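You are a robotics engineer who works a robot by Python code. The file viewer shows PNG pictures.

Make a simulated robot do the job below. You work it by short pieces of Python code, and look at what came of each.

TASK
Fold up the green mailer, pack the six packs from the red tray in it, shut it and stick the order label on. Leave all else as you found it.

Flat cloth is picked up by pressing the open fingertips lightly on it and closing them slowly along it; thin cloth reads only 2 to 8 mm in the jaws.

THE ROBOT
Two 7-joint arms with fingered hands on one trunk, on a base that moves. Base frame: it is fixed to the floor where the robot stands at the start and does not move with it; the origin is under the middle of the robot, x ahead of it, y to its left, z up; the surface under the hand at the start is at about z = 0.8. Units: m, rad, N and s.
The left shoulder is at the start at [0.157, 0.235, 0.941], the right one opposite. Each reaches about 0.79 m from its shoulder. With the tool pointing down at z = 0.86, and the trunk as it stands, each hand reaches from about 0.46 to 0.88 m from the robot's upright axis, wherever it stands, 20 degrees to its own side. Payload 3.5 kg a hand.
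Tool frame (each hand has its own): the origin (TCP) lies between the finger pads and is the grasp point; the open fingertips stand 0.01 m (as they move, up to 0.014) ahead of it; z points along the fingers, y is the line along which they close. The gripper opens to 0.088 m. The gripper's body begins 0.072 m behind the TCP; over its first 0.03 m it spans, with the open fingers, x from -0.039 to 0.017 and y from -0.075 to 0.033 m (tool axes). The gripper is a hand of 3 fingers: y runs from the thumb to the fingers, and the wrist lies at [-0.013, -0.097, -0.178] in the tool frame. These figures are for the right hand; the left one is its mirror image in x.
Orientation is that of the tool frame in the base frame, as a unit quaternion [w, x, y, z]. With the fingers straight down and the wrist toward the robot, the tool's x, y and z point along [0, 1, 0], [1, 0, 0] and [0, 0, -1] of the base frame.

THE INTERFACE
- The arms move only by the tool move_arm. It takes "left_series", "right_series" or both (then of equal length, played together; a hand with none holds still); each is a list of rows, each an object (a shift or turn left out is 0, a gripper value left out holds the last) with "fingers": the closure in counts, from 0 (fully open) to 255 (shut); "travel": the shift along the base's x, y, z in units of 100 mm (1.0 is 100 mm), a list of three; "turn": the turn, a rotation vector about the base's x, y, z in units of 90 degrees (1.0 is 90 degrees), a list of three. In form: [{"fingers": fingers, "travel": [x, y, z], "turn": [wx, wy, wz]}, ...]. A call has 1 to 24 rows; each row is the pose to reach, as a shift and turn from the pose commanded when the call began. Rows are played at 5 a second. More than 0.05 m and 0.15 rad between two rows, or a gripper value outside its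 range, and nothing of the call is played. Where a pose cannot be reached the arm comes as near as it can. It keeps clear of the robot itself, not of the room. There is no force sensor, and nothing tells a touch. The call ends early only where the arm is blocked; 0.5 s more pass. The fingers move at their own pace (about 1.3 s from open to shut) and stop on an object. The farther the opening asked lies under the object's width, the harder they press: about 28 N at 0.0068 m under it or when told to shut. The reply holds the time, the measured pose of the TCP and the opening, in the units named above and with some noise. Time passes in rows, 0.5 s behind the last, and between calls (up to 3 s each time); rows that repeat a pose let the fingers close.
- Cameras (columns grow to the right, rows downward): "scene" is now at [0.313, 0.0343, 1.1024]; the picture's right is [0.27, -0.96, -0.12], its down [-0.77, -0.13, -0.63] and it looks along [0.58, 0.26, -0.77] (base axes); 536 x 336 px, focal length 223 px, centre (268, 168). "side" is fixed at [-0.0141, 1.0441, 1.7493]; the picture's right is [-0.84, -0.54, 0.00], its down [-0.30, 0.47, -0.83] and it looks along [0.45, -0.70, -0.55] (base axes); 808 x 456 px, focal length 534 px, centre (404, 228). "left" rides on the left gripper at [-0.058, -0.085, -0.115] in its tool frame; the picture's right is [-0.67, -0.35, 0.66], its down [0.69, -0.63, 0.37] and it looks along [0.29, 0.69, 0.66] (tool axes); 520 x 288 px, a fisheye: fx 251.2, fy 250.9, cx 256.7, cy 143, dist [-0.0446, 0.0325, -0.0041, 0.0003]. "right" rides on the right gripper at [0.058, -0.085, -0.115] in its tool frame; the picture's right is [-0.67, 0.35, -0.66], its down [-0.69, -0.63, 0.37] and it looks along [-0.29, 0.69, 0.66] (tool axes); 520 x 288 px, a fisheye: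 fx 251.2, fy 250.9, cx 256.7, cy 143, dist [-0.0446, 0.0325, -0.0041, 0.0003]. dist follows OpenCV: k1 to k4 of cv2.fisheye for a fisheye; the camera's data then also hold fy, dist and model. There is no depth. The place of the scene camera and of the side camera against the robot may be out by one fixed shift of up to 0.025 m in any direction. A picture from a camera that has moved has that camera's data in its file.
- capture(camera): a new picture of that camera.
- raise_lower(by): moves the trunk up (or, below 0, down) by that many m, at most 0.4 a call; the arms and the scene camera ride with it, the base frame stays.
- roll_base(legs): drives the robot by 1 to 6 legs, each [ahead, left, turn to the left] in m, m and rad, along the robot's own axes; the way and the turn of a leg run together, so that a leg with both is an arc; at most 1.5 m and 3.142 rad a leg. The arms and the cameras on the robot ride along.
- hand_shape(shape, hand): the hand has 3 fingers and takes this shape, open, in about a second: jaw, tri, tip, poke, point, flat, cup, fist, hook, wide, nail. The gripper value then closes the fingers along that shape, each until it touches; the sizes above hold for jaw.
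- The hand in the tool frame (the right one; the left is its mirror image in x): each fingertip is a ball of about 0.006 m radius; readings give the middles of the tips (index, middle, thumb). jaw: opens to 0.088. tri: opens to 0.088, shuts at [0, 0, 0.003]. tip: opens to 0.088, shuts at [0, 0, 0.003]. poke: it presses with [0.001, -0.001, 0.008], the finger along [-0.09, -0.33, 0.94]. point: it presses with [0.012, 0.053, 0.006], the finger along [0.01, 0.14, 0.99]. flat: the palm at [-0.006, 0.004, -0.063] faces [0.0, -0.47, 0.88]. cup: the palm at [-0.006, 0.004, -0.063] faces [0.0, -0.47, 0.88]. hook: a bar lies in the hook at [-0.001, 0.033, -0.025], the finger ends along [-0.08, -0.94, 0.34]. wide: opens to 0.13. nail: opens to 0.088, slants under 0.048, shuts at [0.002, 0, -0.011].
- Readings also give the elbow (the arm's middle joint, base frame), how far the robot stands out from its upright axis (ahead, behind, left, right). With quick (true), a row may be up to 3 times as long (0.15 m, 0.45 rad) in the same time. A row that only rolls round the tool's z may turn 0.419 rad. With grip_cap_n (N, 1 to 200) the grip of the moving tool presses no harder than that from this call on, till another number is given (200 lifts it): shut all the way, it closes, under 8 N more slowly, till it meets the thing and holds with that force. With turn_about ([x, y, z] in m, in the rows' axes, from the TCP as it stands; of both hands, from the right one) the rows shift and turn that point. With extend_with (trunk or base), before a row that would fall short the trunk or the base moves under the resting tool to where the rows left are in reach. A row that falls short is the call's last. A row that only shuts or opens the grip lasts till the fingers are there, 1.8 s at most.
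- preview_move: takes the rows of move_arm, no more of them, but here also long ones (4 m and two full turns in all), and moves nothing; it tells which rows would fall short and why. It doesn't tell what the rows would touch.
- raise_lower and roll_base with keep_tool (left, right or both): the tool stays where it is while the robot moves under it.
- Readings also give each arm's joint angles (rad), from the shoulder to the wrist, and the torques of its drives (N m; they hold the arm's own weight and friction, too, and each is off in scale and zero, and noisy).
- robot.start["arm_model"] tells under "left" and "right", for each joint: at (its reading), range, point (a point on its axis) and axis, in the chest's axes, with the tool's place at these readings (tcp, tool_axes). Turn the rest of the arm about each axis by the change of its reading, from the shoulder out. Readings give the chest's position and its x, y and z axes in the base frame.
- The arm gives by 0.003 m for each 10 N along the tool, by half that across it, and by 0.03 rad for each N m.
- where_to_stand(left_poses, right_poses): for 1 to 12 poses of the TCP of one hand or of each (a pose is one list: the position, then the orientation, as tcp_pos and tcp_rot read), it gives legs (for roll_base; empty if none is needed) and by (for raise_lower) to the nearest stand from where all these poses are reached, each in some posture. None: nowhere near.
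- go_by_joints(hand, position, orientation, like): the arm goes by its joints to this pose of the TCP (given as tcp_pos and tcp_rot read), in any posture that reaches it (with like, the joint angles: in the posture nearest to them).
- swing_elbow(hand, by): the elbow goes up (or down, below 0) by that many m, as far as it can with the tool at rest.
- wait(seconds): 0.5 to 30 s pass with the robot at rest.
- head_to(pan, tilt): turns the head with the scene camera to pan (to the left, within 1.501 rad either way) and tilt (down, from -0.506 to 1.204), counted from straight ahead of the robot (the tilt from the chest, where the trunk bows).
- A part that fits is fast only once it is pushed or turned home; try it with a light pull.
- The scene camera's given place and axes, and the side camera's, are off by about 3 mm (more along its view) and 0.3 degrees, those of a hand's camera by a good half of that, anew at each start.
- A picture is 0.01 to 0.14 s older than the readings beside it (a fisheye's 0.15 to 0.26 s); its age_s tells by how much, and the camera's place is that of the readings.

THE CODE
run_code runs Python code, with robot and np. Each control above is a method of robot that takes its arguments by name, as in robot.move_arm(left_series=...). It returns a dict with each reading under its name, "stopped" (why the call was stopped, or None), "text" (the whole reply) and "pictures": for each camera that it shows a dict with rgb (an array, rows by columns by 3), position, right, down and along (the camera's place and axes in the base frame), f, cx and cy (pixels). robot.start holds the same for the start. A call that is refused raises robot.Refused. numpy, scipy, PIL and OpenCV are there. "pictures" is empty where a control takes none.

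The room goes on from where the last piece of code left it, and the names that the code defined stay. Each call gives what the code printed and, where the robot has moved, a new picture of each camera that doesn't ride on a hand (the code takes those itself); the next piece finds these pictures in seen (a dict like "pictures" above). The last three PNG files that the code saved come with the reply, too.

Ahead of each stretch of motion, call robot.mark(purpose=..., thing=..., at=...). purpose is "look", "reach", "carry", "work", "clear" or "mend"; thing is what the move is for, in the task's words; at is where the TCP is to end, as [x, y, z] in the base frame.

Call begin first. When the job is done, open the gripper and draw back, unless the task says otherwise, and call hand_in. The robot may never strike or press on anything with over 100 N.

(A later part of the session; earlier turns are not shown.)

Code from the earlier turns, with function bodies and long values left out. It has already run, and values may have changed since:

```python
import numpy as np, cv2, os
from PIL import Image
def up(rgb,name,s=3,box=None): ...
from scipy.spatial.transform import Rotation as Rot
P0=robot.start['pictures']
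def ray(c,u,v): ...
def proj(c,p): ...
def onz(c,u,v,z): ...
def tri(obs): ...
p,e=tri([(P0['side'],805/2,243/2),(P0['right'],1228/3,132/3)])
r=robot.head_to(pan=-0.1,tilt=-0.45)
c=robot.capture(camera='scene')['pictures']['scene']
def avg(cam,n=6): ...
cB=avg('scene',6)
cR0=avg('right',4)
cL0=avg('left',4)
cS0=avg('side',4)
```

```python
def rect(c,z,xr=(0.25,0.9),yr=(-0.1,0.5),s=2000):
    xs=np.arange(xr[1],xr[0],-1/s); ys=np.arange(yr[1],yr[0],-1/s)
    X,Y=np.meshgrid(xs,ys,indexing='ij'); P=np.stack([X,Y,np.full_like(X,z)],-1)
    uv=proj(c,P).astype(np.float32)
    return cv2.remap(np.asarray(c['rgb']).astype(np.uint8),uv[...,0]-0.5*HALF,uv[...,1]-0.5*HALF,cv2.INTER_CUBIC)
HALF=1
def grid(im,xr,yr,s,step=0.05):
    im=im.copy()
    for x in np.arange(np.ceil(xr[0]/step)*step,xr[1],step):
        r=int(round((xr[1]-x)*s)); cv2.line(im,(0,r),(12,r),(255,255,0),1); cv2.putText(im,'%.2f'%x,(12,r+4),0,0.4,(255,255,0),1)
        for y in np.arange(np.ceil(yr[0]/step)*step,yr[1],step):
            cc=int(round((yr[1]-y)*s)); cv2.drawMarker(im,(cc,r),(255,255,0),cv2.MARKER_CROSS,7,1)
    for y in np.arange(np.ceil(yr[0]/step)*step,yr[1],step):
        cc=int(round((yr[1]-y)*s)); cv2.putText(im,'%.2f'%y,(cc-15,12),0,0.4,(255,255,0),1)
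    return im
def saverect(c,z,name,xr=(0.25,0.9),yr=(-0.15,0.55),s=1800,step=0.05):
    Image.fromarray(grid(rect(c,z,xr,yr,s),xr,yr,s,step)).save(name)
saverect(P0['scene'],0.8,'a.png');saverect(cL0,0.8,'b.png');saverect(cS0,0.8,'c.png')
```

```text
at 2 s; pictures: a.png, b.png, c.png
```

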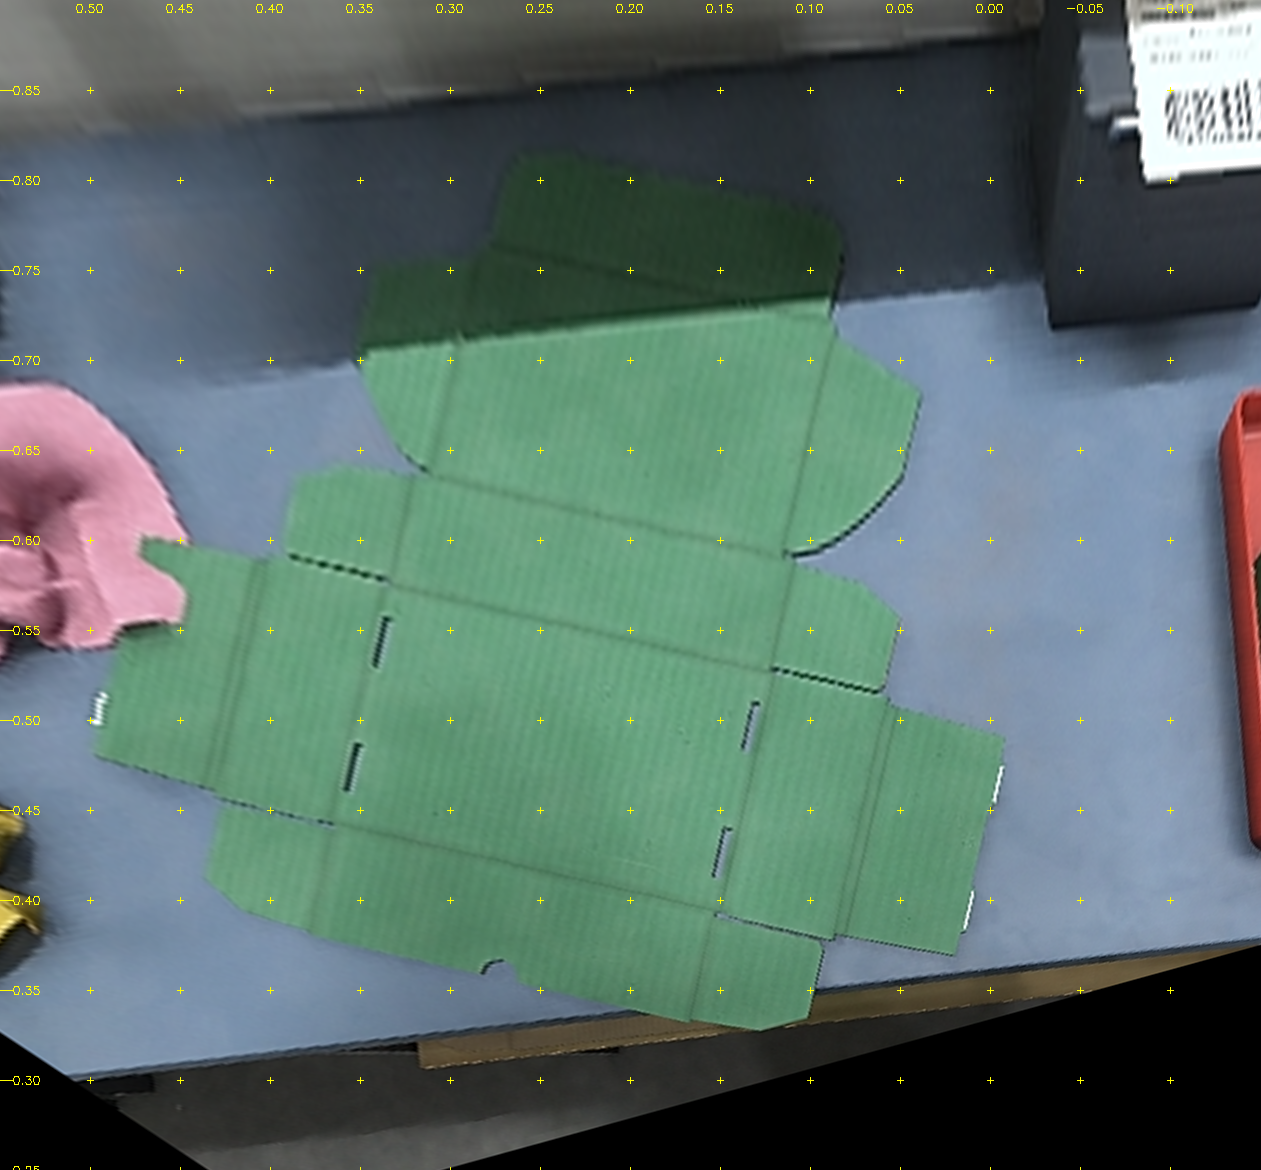

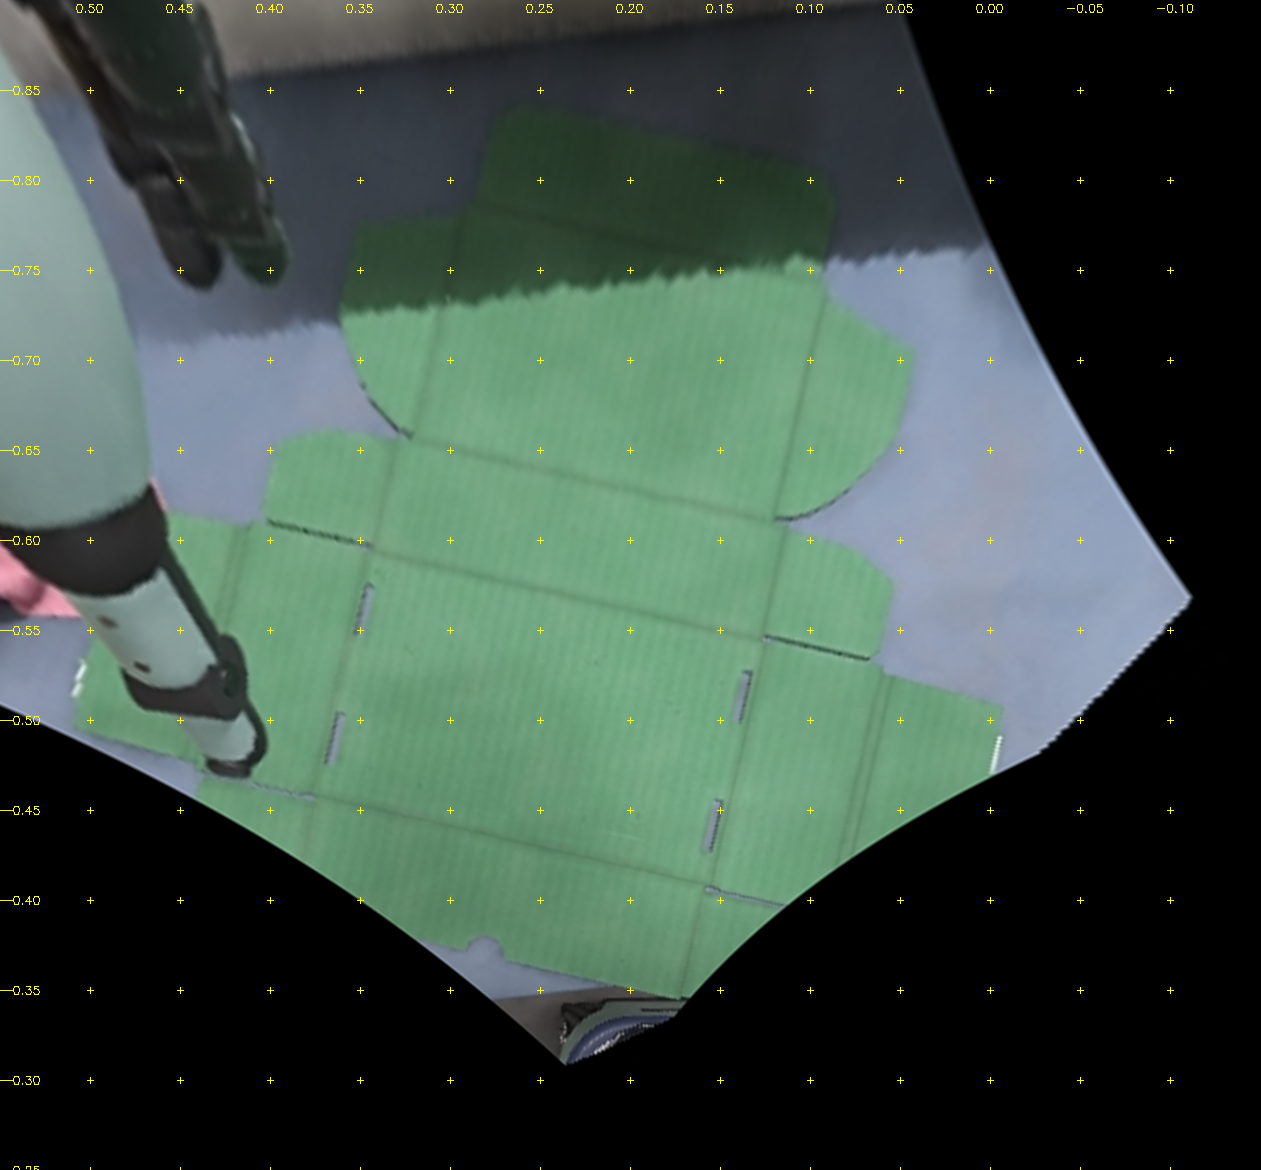

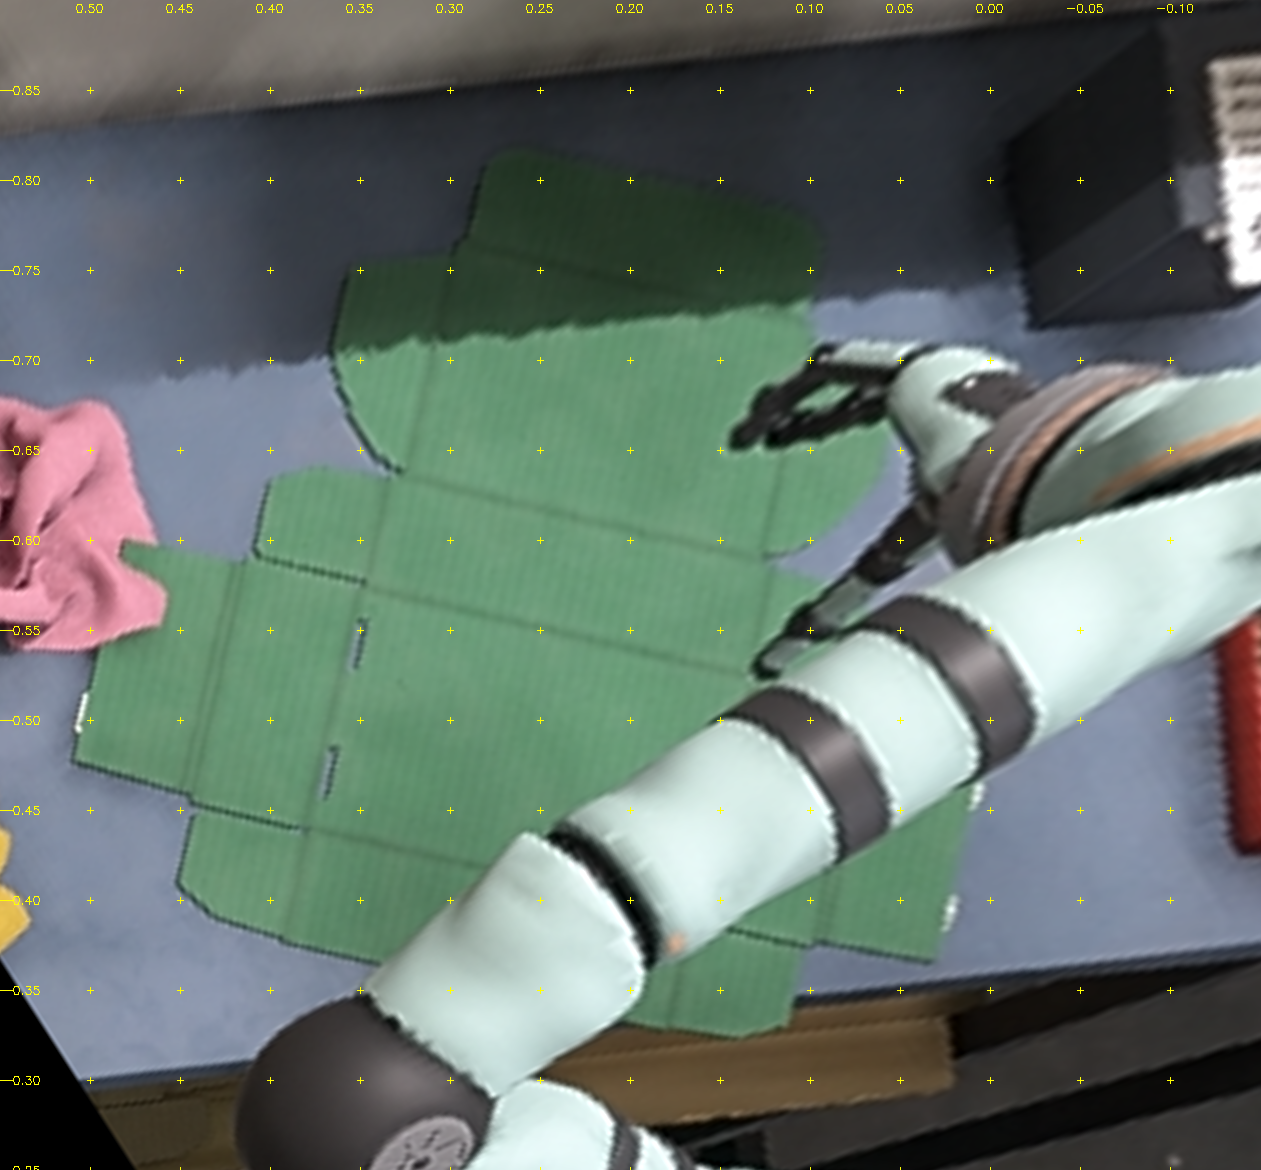

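```python
from scipy.optimize import least_squares
xr=(0.25,0.9);yr=(-0.15,0.55);s=1800
cams={'scene':P0['scene'],'left':cL0,'side':cS0,'right':cR0}
R_={k:rect(c,0.8,xr,yr,s) for k,c in cams.items()}
Image.fromarray(grid(R_['right'],xr,yr,s)).save('a.png')
def feat(im):
    f=im.astype(np.float32); g=(f[...,1]-f[...,2])/(f.sum(-1)+10)*300; l=np.log(f.sum(-1)+30)*40
    l=l-cv2.GaussianBlur(l,(0,0),10)
    return np.dstack([cv2.GaussianBlur(g,(0,0),2),cv2.GaussianBlur(l,(0,0),2)]).astype(np.float32)
F={k:feat(v) for k,v in R_.items()}
pts=[(382,642),(352,767),(750,726),(721,852),(492,965),(880,690),(1000,740),(918,398),(790,555),(420,472),(290,555),(330,822),(720,915),(300,478),(100,755),(895,620),(955,950),(810,1015),(205,875),(520,160),(835,225)]
obs=[]
for i,(u,v) in enumerate(pts):
    w=36;T=F['scene'][v-w:v+w,u-w:u+w]; o={'scene':(u,v)}
    for k,(du,dv) in {'left':(-14,-33),'side':(-22,3),'right':(-14,-33)}.items():
        m=28;u0=u+du-w-m;v0=v+dv-w-m
        if u0<0 or v0<0: continue
        S=F[k][v0:v0+2*(w+m),u0:u0+2*(w+m)]
        r=cv2.matchTemplate(S,T,cv2.TM_CCOEFF_NORMED); _,mx,_,(a,b)=cv2.minMaxLoc(r)
        if mx>0.72 and 0<a<2*m and 0<b<2*m: o[k]=(u0+a+w,v0+b+w,round(mx,2))
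    obs.append(o);print(i,o)
```

```text
0 {'scene': (382, 642)}
1 {'scene': (352, 767)}
2 {'scene': (750, 726), 'left': (740, 695, 0.93)}
3 {'scene': (721, 852), 'left': (711, 824, 0.92)}
4 {'scene': (492, 965), 'left': (479, 939, 0.91), 'side': (490, 994, 0.8)}
5 {'scene': (880, 690), 'left': (873, 658, 0.98), 'right': (870, 652, 0.95)}
6 {'scene': (1000, 740), 'left': (998, 709, 1.0), 'right': (992, 705, 1.0)}
7 {'scene': (918, 398), 'left': (912, 359, 1.0), 'right': (909, 355, 1.0)}
8 {'scene': (790, 555), 'left': (780, 520, 0.96), 'side': (765, 557, 0.93), 'right': (778, 514, 0.96)}
9 {'scene': (420, 472), 'left': (402, 436, 0.99), 'side': (394, 474, 0.96)}
10 {'scene': (290, 555), 'left': (270, 521, 0.98), 'side': (262, 557, 0.96)}
11 {'scene': (330, 822), 'left': (310, 794, 0.88)}
12 {'scene': (720, 915), 'left': (710, 889, 0.95)}
13 {'scene': (300, 478), 'left': (281, 442, 1.0), 'side': (274, 480, 0.99)}
14 {'scene': (100, 755), 'side': (80, 761, 0.99)}
15 {'scene': (895, 620), 'left': (889, 586, 1.0), 'right': (885, 581, 1.0)}
16 {'scene': (955, 950), 'side': (935, 960, 0.95)}
17 {'scene': (810, 1015)}
18 {'scene': (205, 875), 'side': (178, 882, 0.98)}
19 {'scene': (520, 160), 'left': (506, 115, 0.99), 'side': (497, 156, 0.99)}
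20 {'scene': (835, 225), 'left': (828, 183, 0.99), 'side': (814, 225, 0.99), 'right': (825, 178, 0.99)}
at 2 s; pictures: a.png
```

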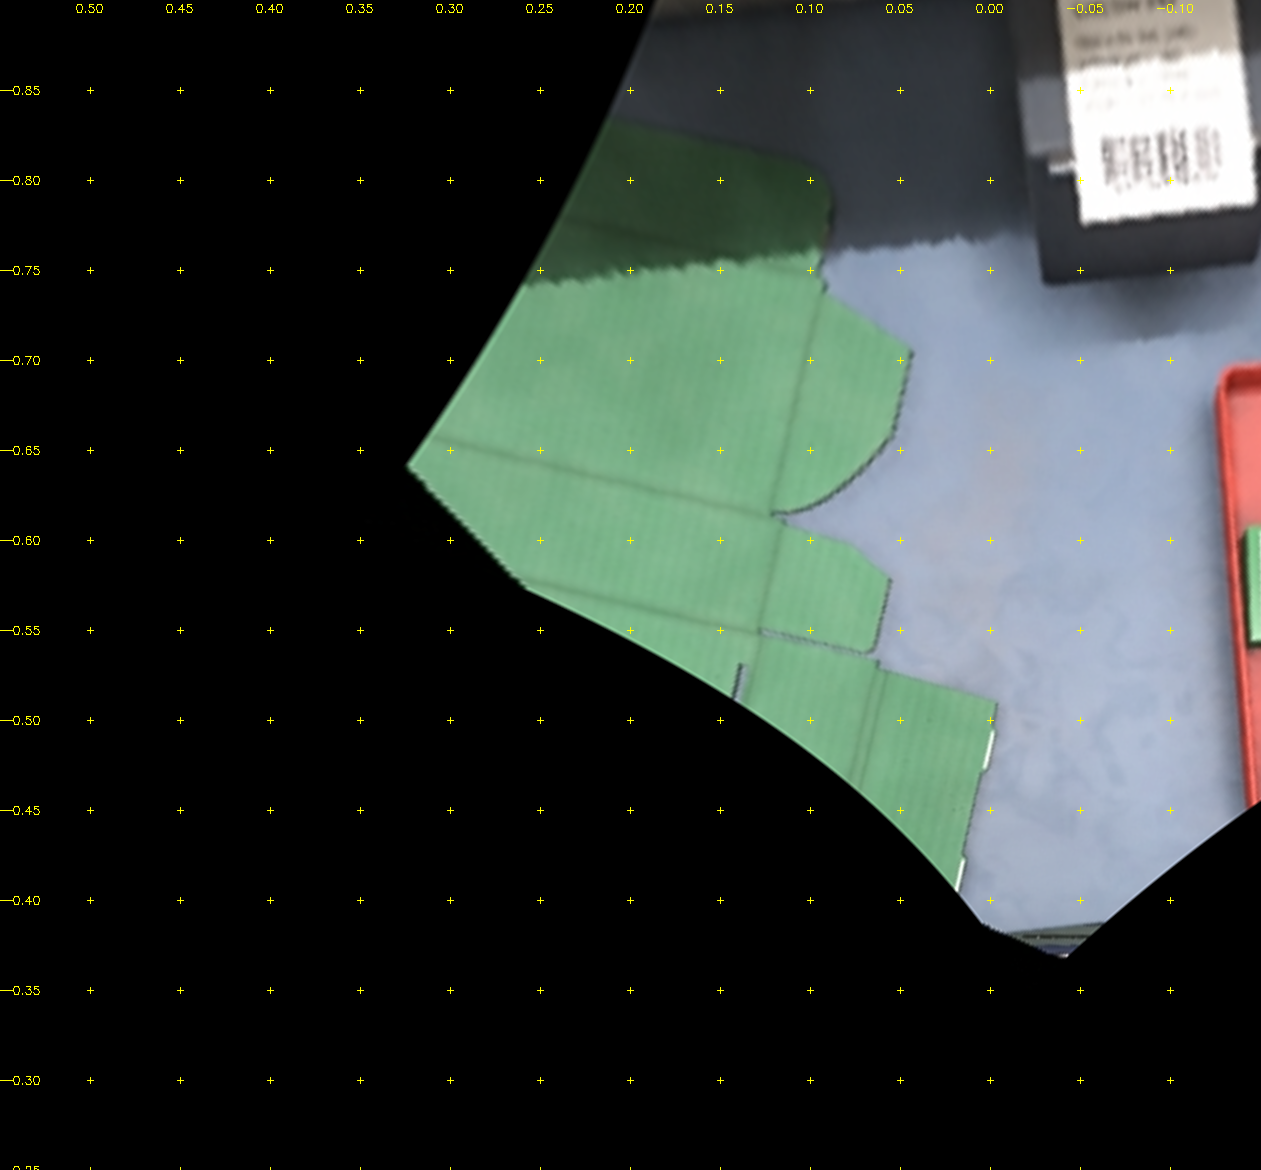

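```python
obs[4].pop('side')
def px2w(u,v): return np.array([xr[1]-v/s,yr[1]-u/s,0.8])
names=['scene','side','left','right']
O=[{k:proj(cams[k],px2w(*o[k][:2])) for k in o} for o in obs if len(o)>1]
X0=np.array([px2w(*o['scene'])[:2]+[0.018,0.006] for o in obs if len(o)>1])
def adj(c,t,w,local=False):
    c=dict(c);Rm=Rot.from_rotvec(w).as_matrix()
    c['position']=c['position']+t
    for k in ['right','down','along']: c[k]=Rm@c[k]
    return c
def res(p):
    z=p[0];sh=p[1:4];q=p[4:28].reshape(4,6);X=p[28:].reshape(-1,2);r=[]
    cc={k:adj(cams[k],q[i,:3]+(sh if i<2 else 0),q[i,3:]) for i,k in enumerate(names)}
    for o,x in zip(O,X):
        for k in o: r+=list((proj(cc[k],[x[0],x[1],z])-o[k])/0.4)
    r+=list(sh/0.015)+[(z-0.802)/0.01]
    for i in range(4):
        f=1 if i<2 else 0.6
        r+=list(q[i,:3]/(0.003*f))+list(q[i,3:]/(0.005*f))
    return np.array(r)
p0=np.r_[0.8,np.zeros(27),X0.ravel()]
sol=least_squares(res,p0);p=sol.x
print(p[0],p[1:4]);print(p[4:28].reshape(4,6));print(np.sqrt(np.mean(sol.fun**2)))
cov=np.linalg.inv(sol.jac.T@sol.jac);print(np.sqrt(np.diag(cov))[:4])
q=p[4:28].reshape(4,6)
# corrections stored in camera axes
CORR={}
for i,k in enumerate(names):
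    c=cams[k];M=np.array([c['right'],c['down'],c['along']])
    CORR[k]=dict(t=M@q[i,:3],w=M@q[i,3:],sh=p[1:4].copy() if i<2 else np.zeros(3))
def fix(c,k):
    M=np.array([c['right'],c['down'],c['along']]);C=CORR[k]
    return adj(c,M.T@C['t']+C['sh'],M.T@C['w'])
ZB=p[0]
cF={k:fix(cams[k],k) for k in names}
saverect(cF['scene'],ZB,'a.png',(0.3,0.9),(-0.05,0.55),2400)
```

```text
0.8002366080065646 [0.014  0.0049 0.0061]
[[-0.0002  0.0003  0.0002 -0.0025 -0.0022 -0.0001]
 [ 0.0008 -0.0001  0.     -0.0029 -0.0009  0.0011]
 [ 0.0011  0.0006 -0.0005  0.0011 -0.0012  0.    ]
 [-0.0013 -0.0007  0.0004 -0.0004  0.0006  0.0015]]
0.3993752393866305
[0.0019 0.0031 0.0031 0.0032]
at 2 s; pictures: a.png
```

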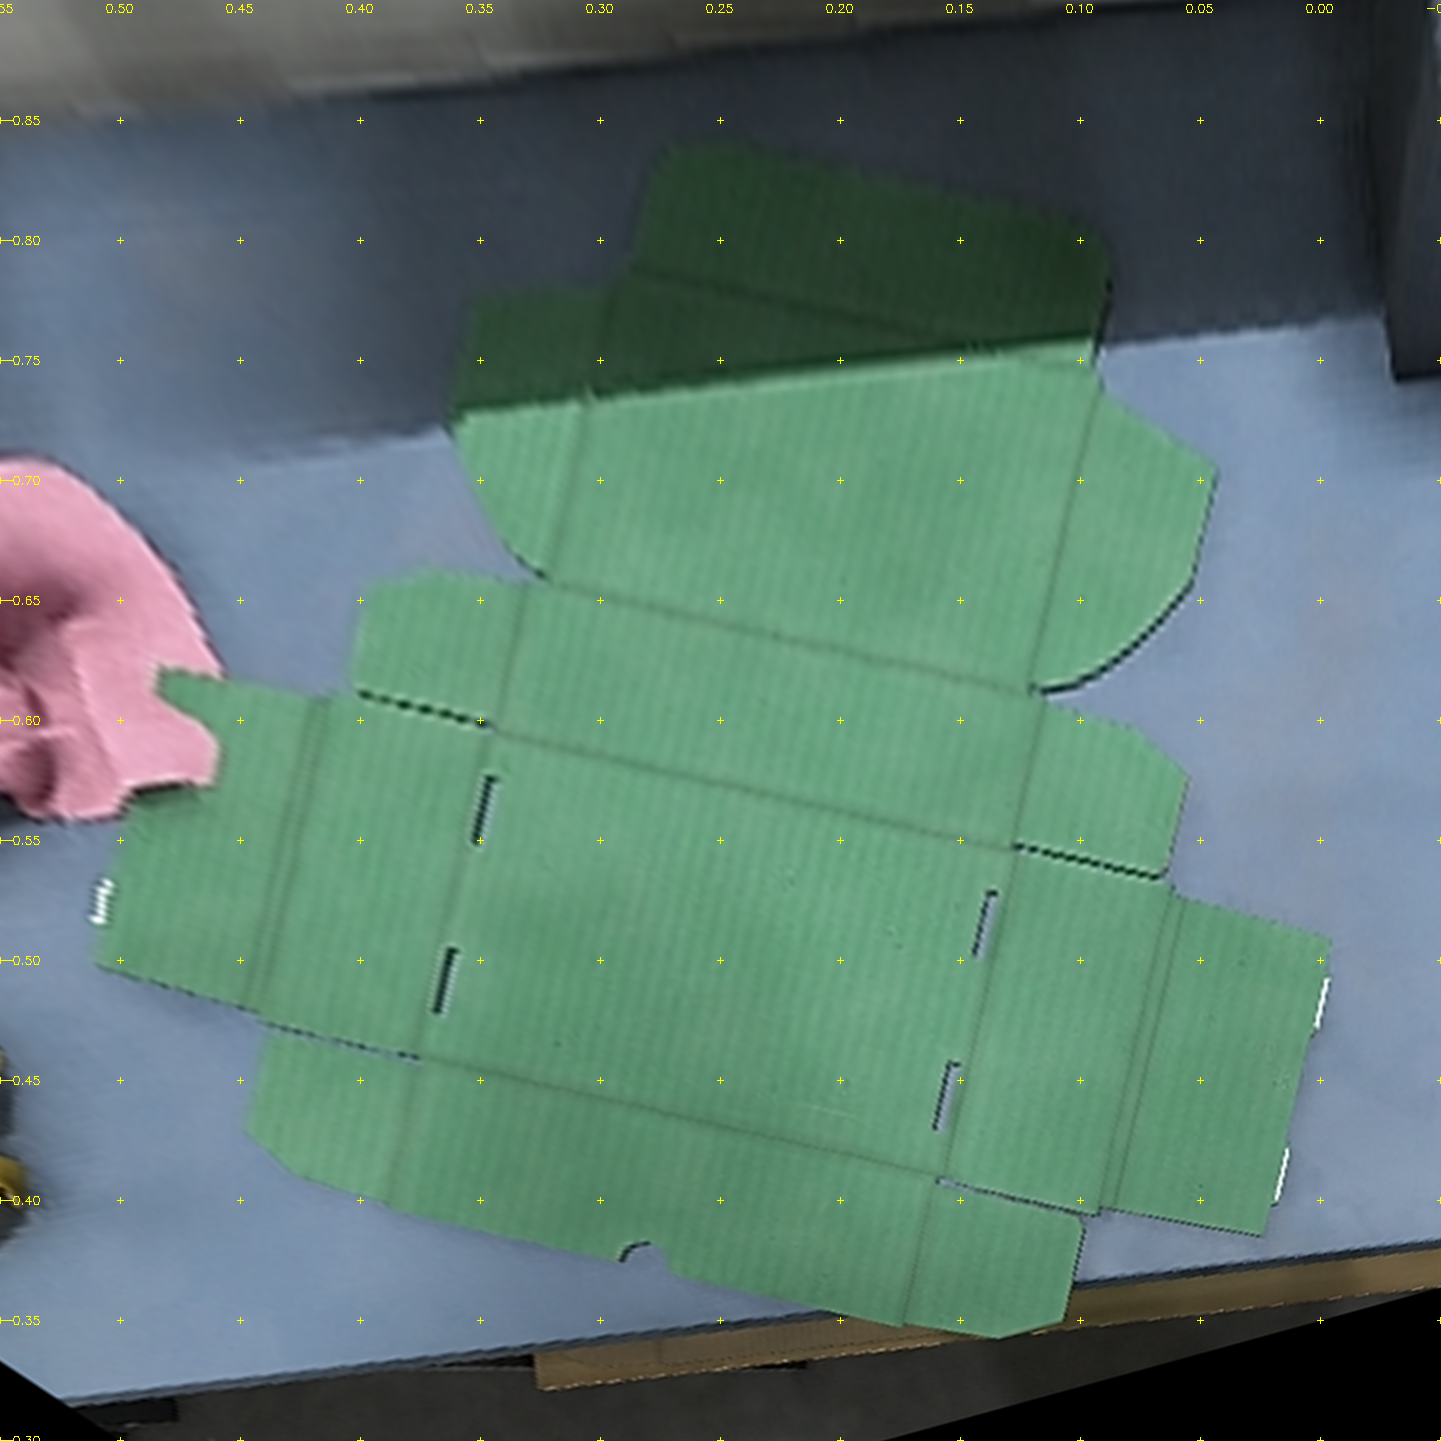

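```python
def Rz(a): return Rot.from_euler('z',a).as_matrix()
def rectB(c,org,yaw,z,ur,vr,s):
    us=np.arange(ur[1],ur[0],-1/s); vs=np.arange(vr[1],vr[0],-1/s)
    U,V=np.meshgrid(us,vs,indexing='ij'); P=np.stack([U,V,np.zeros_like(U)],-1)@Rz(yaw).T+np.array([org[0],org[1],z])
    uv=proj(c,P).astype(np.float32)
    return cv2.remap(np.asarray(c['rgb']).astype(np.uint8),uv[...,0]-0.5,uv[...,1]-0.5,cv2.INTER_CUBIC)
org=np.array([0.5034,0.2521]);yaw=np.radians(-12.6)
ur=(-0.16,0.36);vr=(-0.28,0.28)
for k,n in [('scene','a.png'),('left','b.png')]:
    im=rectB(cF[k],org,yaw,ZB,ur,vr,2500)
    f=im.astype(np.float32); f=f+1.5*(f-cv2.GaussianBlur(f,(0,0),8)); im=np.clip(f,0,255).astype(np.uint8)
    Image.fromarray(grid(im,ur,vr,2500,0.04)).save(n)
```

```text
at 2 s; pictures: a.png, b.png
```

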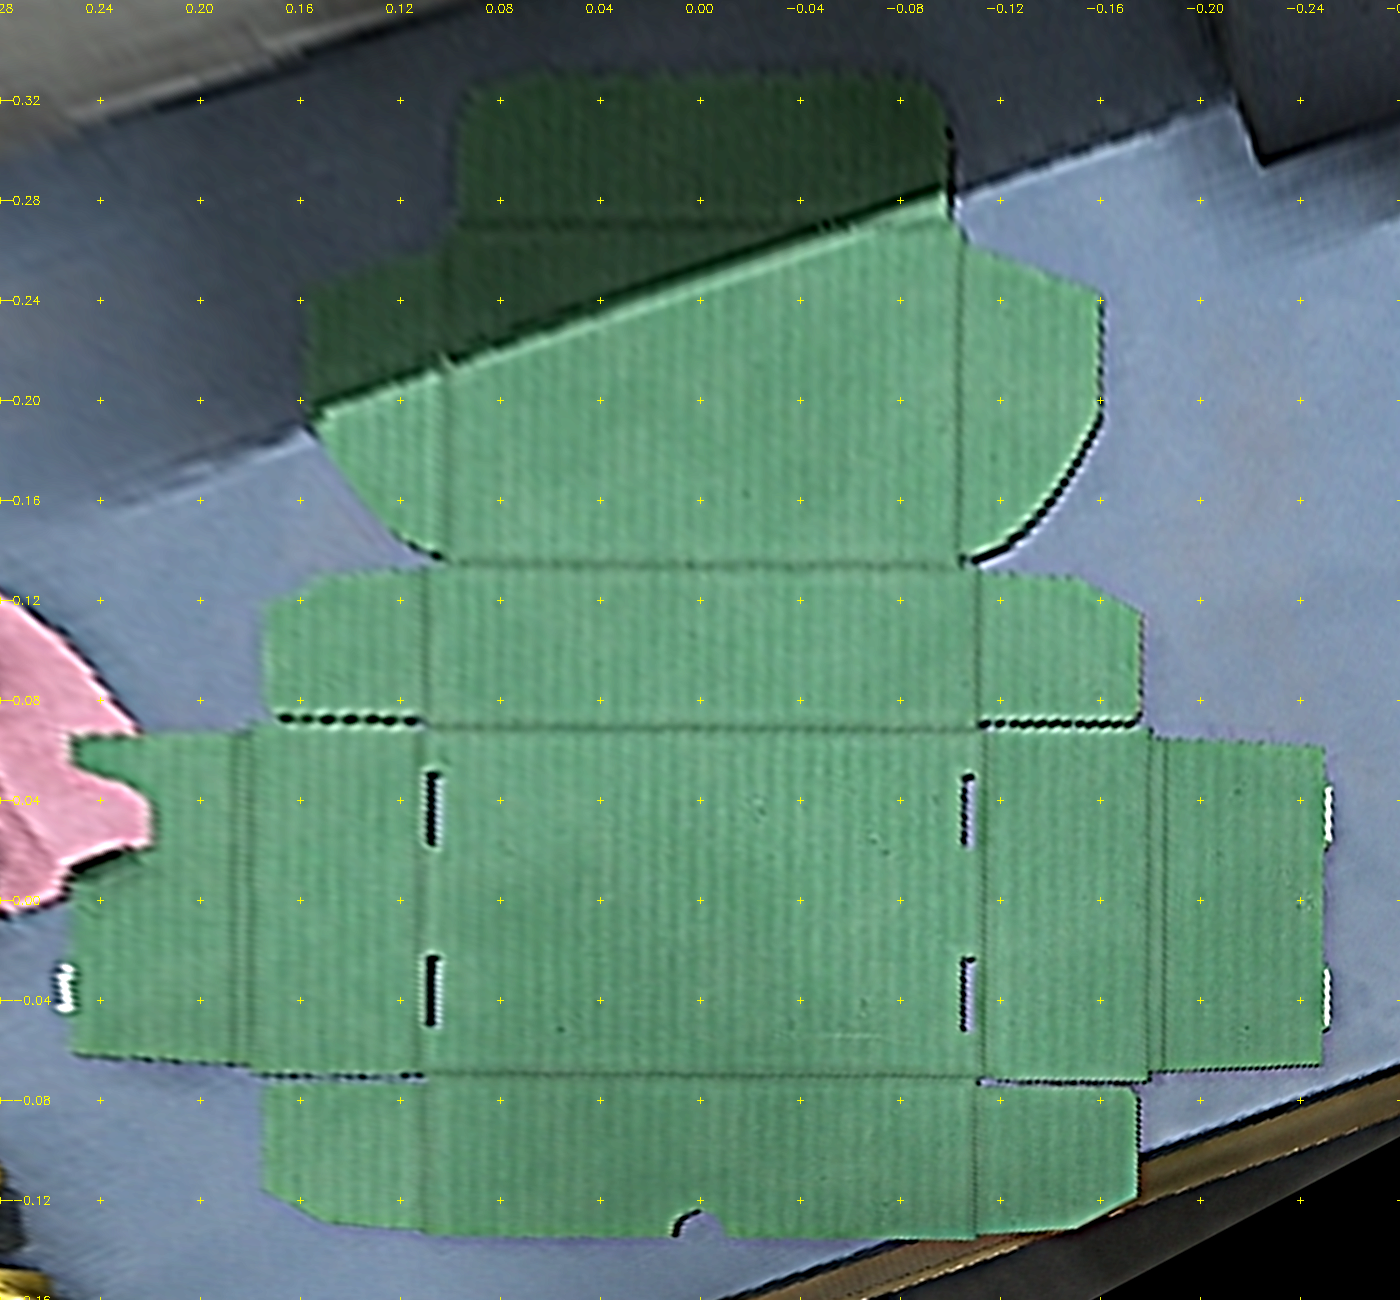

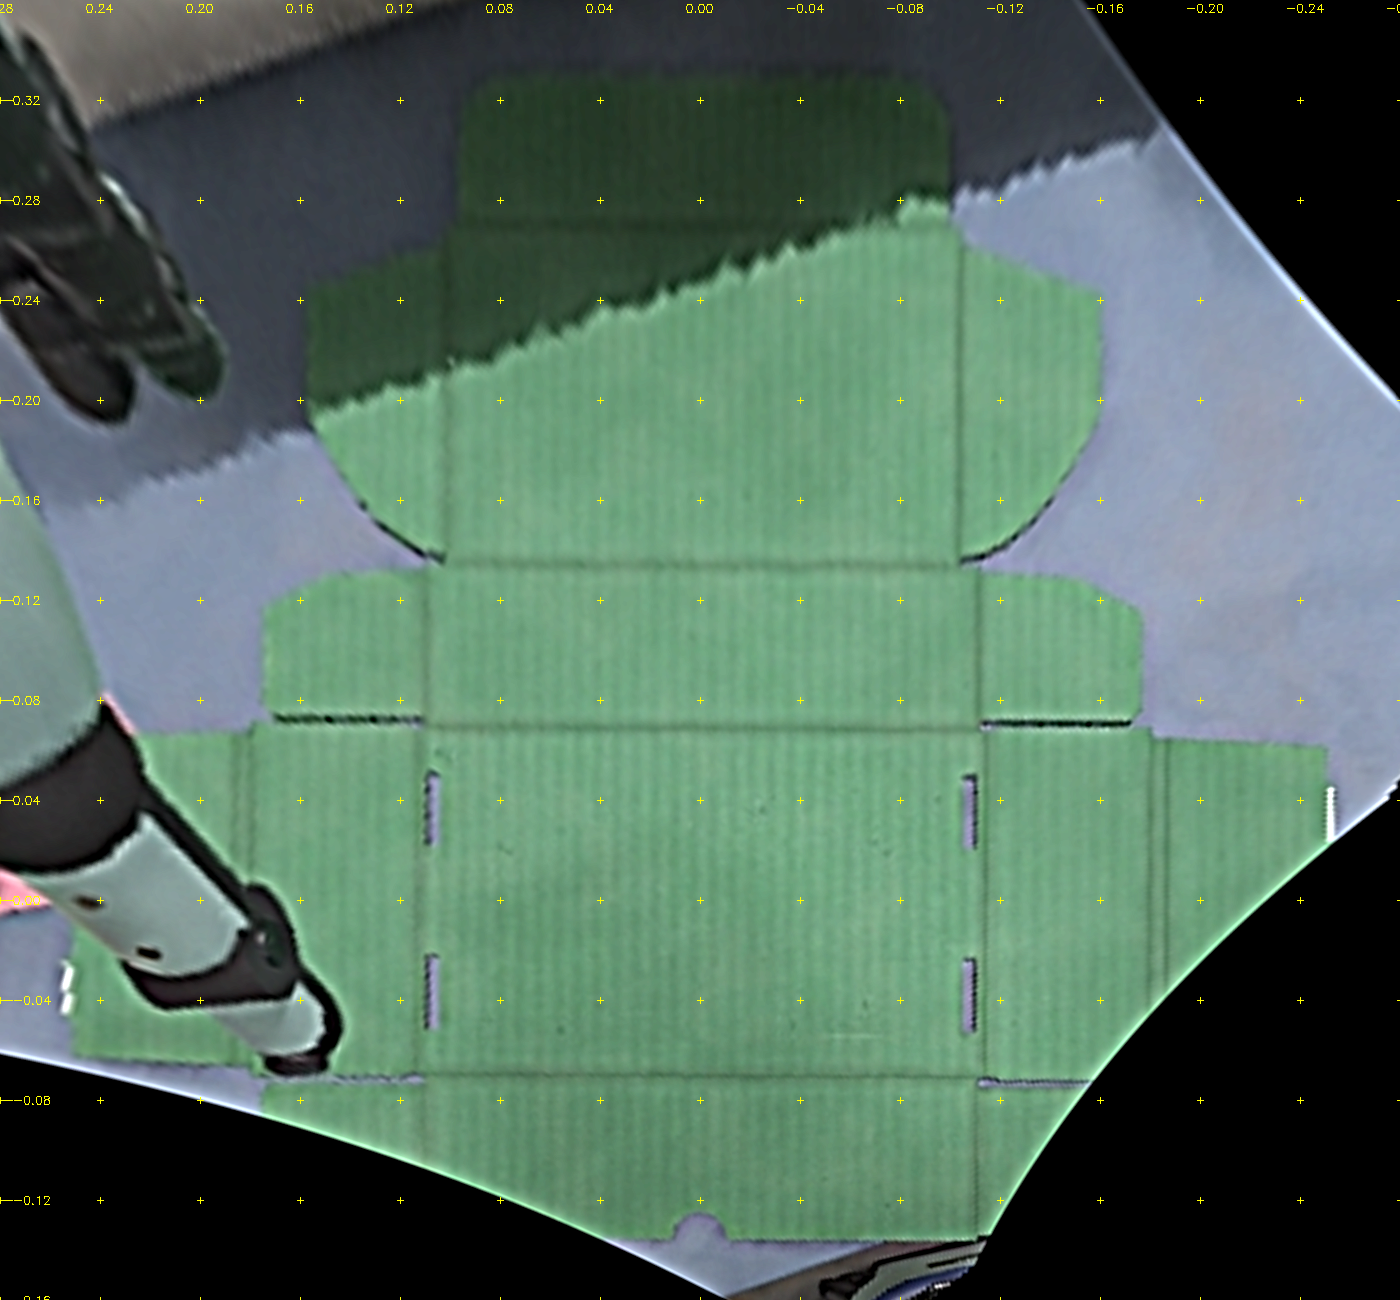

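```python
def mosaic(items,name,cols=2):
    ims=[]
    for rgb,box,sc in items:
        im=Image.fromarray(np.asarray(rgb).astype(np.uint8))
        if box: im=im.crop(box)
        ims.append(im.resize((int(im.width*sc),int(im.height*sc)),Image.LANCZOS))
    rows=[ims[i:i+cols] for i in range(0,len(ims),cols)]
    W=max(sum(i.width for i in r) for r in rows);H=sum(max(i.height for i in r) for r in rows)
    out=Image.new('RGB',(W,H));y=0
    for r in rows:
        x=0
        for i in r: out.paste(i,(x,y));x+=i.width
        y+=max(i.height for i in r)
    out.save(name)
def gam(a,g=0.6): return (255*(np.asarray(a)/255.)**g).astype(np.uint8)
mosaic([(gam(cL0['rgb']),(180,90,340,285),4),(gam(P0['scene']['rgb']),(0,0,130,125),6),(gam(cS0['rgb']),(360,210,470,315),6),(gam(cS0['rgb']),(440,115,540,205),7)],'a.png')
AM=robot.start['arm_model']
def fk(side,q,chest):
    m=AM[side];T=np.eye(4);pts=[];axs=[]
    for i in range(7):
        p=np.array(m['point'][i]);a=np.array(m['axis'][i]);a=a/np.linalg.norm(a)
        pts.append(T[:3,:3]@p+T[:3,3]);axs.append(T[:3,:3]@a)
        R=Rot.from_rotvec(a*(q[i]-m['at'][i])).as_matrix();D=np.eye(4);D[:3,:3]=R;D[:3,3]=p-R@p;T=T@D
    tcp=T[:3,:3]@np.array(m['tcp'])+T[:3,3];Rt=T[:3,:3]@np.array(m['tool_axes']).T
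    cp,cR=chest
    return cR@tcp+cp,cR@Rt,np.array(pts)@cR.T+cp,np.array(axs)@cR.T
def chest_of(r): return np.array(r['chest position']),np.array(r['chest axes']).T
for sd in ['left','right']:
    p,R,pts,axs=fk(sd,robot.start[sd+'_joint angles'],chest_of(robot.start));print(p,R,pts,(pts-p)@R,axs@R,sep='\n')
```

```text
[0.4811 0.3172 1.0141]
[[-0.0008  1.      0.0031]
 [ 1.      0.0009  0.0007]
 [ 0.0006  0.0031 -1.    ]]
[[0.1329 0.1725 0.9317]
 [0.1586 0.2343 0.94  ]
 [0.1741 0.3205 0.962 ]
 [0.2292 0.5132 1.0333]
 [0.2877 0.4683 1.0947]
 [0.3836 0.3297 1.1916]
 [0.4168 0.3297 1.1478]]
[[-0.1445 -0.3485  0.0811]
 [-0.0827 -0.3228  0.073 ]
 [ 0.0035 -0.3071  0.0511]
 [ 0.1963 -0.2517 -0.02  ]
 [ 0.1513 -0.193  -0.0811]
 [ 0.0126 -0.0969 -0.1778]
 [ 0.0127 -0.0638 -0.1339]]
[[-0.9554 -0.1242  0.2679]
 [-0.2951  0.4406 -0.8478]
 [-0.9546 -0.1736  0.242 ]
 [ 0.0379  0.7353  0.6767]
 [ 0.7129 -0.4944  0.4974]
 [-0.0691 -0.9903  0.12  ]
 [ 0.     -0.6018 -0.7986]]
[ 0.5422 -0.1256  1.0319]
[[ 0.0012  1.      0.0031]
 [ 1.     -0.0013  0.0006]
 [ 0.0006  0.0031 -1.    ]]
[[ 0.1329 -0.1735  0.9318]
 [ 0.1565 -0.2299  0.9602]
 [ 0.207  -0.2862  1.0096]
 [ 0.3393 -0.3951  1.1357]
 [ 0.3865 -0.3199  1.1718]
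 [ 0.4448 -0.1382  1.2095]
 [ 0.4779 -0.1383  1.1657]]
[[-0.0485 -0.4095  0.0989]
 [-0.1048 -0.3858  0.0704]
 [-0.161  -0.3351  0.0212]
 [-0.2697 -0.2022 -0.1045]
 [-0.1944 -0.1551 -0.1405]
 [-0.0126 -0.0969 -0.1779]
 [-0.0126 -0.0638 -0.1339]]
[[-0.955   0.1246 -0.2691]
 [-0.1426  0.6028  0.785 ]
 [-0.6226  0.562  -0.5445]
 [ 0.0575 -0.6611 -0.748 ]
 [ 0.9346  0.299  -0.1925]
 [ 0.7096 -0.0955  0.6981]
 [ 0.0001  0.6018  0.7986]]
at 2 s; pictures: a.png
```

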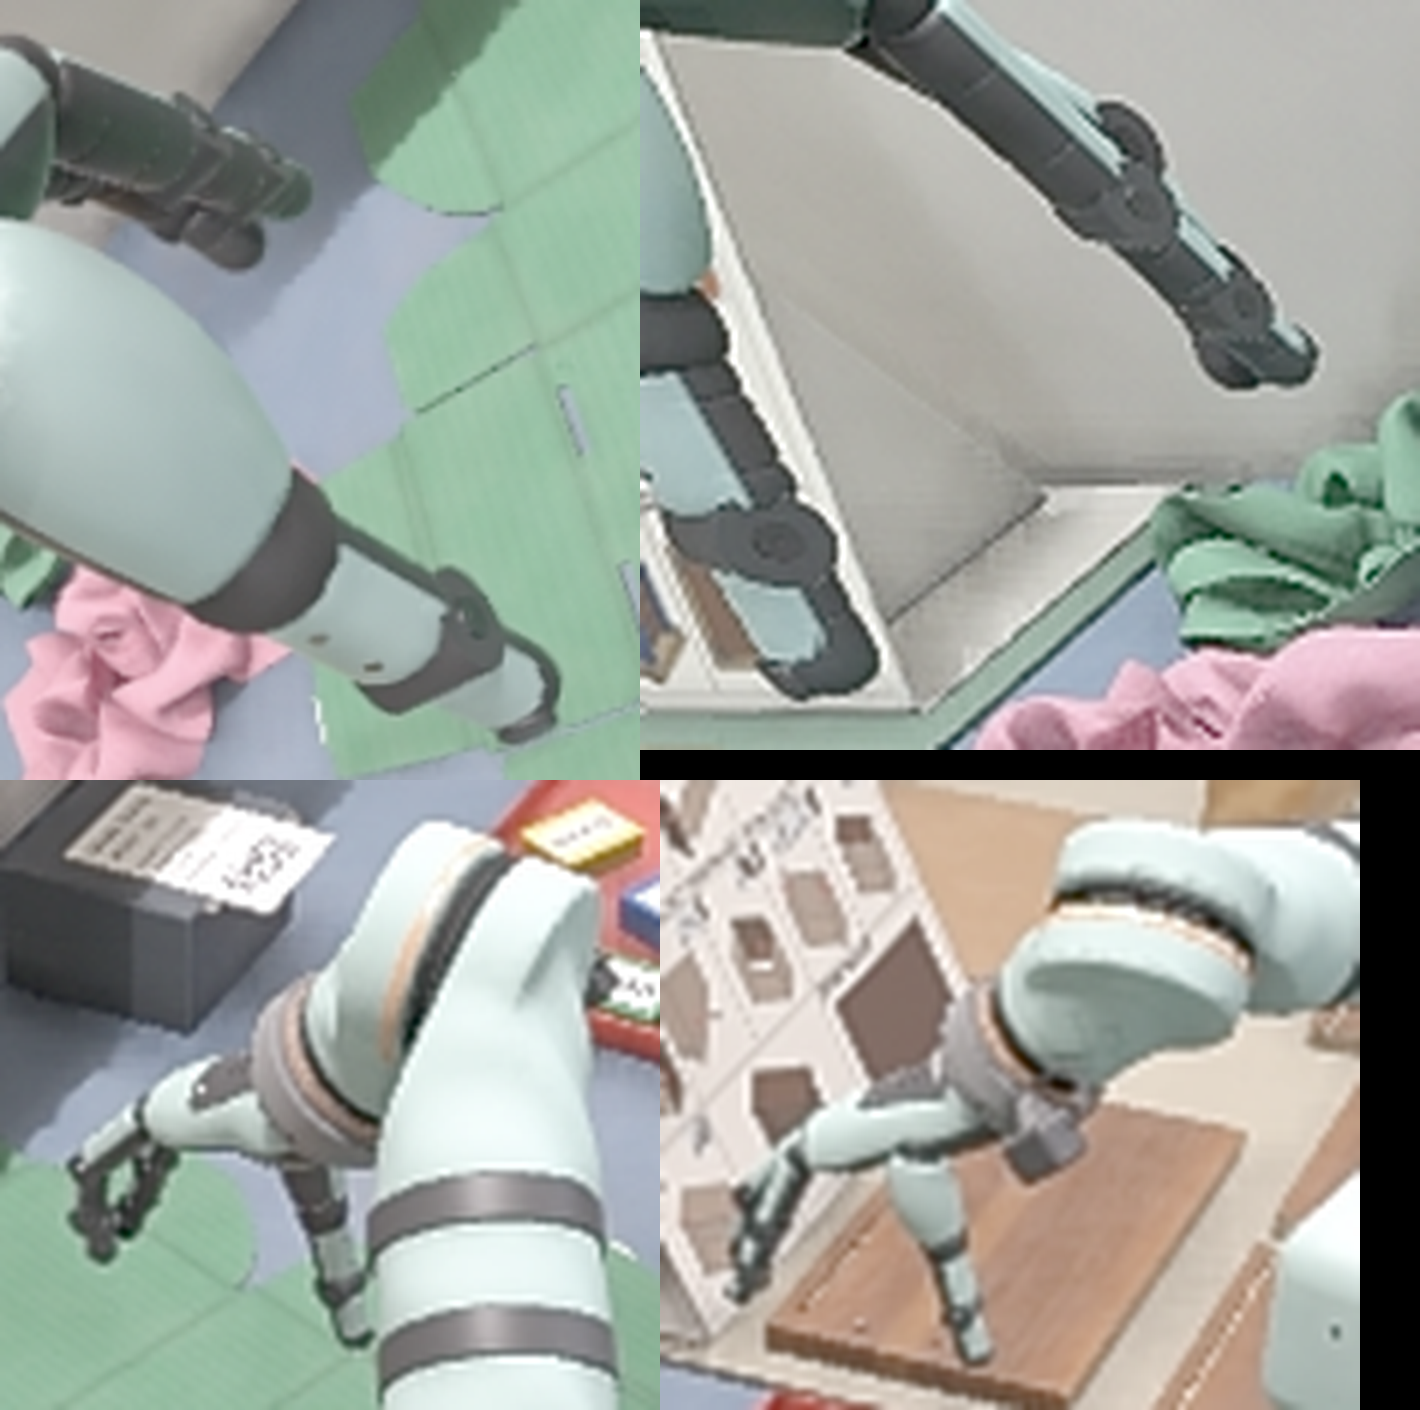

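```python
yawT=np.radians(6.5);orgT=np.array([0.36,0.17])
ims=[]
for k in ['scene','side']:
    ur=(-0.04,0.04);vr=(-0.35,0.4)
    ims.append(grid(rectB(cF[k],orgT,yawT,0.799,ur,vr,2000),ur,vr,2000,0.02))
Image.fromarray(np.vstack(ims)).save('a.png')
ur=(-0.1,0.6);vr=(-0.7,0.6)
Image.fromarray(grid(rectB(cF['side'],orgT,yawT,0.80,ur,vr,1100),ur,vr,1100,0.1)).save('b.png')
cBf=fix(cB,'scene')
# shelf corner & bracket
print('shelf left front corner',tri([(cF['side'],541/2,525/2),(cF['left'],310/3,347/3)]))
print('shelf pt',tri([(cF['side'],742/2,346/2),(cBf,690/3,706/3)]))
print('label corner L',tri([(cF['scene'],1191/3,273/3),(cF['right'],564/3,291/3)]))
print('label corner R',tri([(cF['scene'],1349/3,269/3),(cF['right'],684/3,392/3)]))
print('label far L',tri([(cF['scene'],1160/3,171/3),(cF['right'],658/3,181/3)]))
print('label far R',tri([(cF['scene'],1288/3,167/3),(cF['right'],749/3,262/3)]))
```

```text
shelf left front corner (array([0.7064, 0.4611, 1.0855]), [0.003523477420109814, 0.0035234774201097826])
shelf pt (array([0.7669, 0.024 , 1.0895]), [0.001924219260969425, 0.0019242192609696383])
label corner L (array([ 0.7082, -0.054 ,  0.8731]), [0.00034483933218155683, 0.000344839332181697])
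label corner R (array([ 0.7174, -0.1324,  0.8735]), [0.00013181895032785823, 0.0001318189503277848])
label far L (array([ 0.8204, -0.0421,  0.8767]), [0.0008405090137863678, 0.0008405090137863146])
label far R (array([ 0.8284, -0.1168,  0.8771]), [0.0005704088663596793, 0.0005704088663597691])
at 2 s; pictures: a.png, b.png
```

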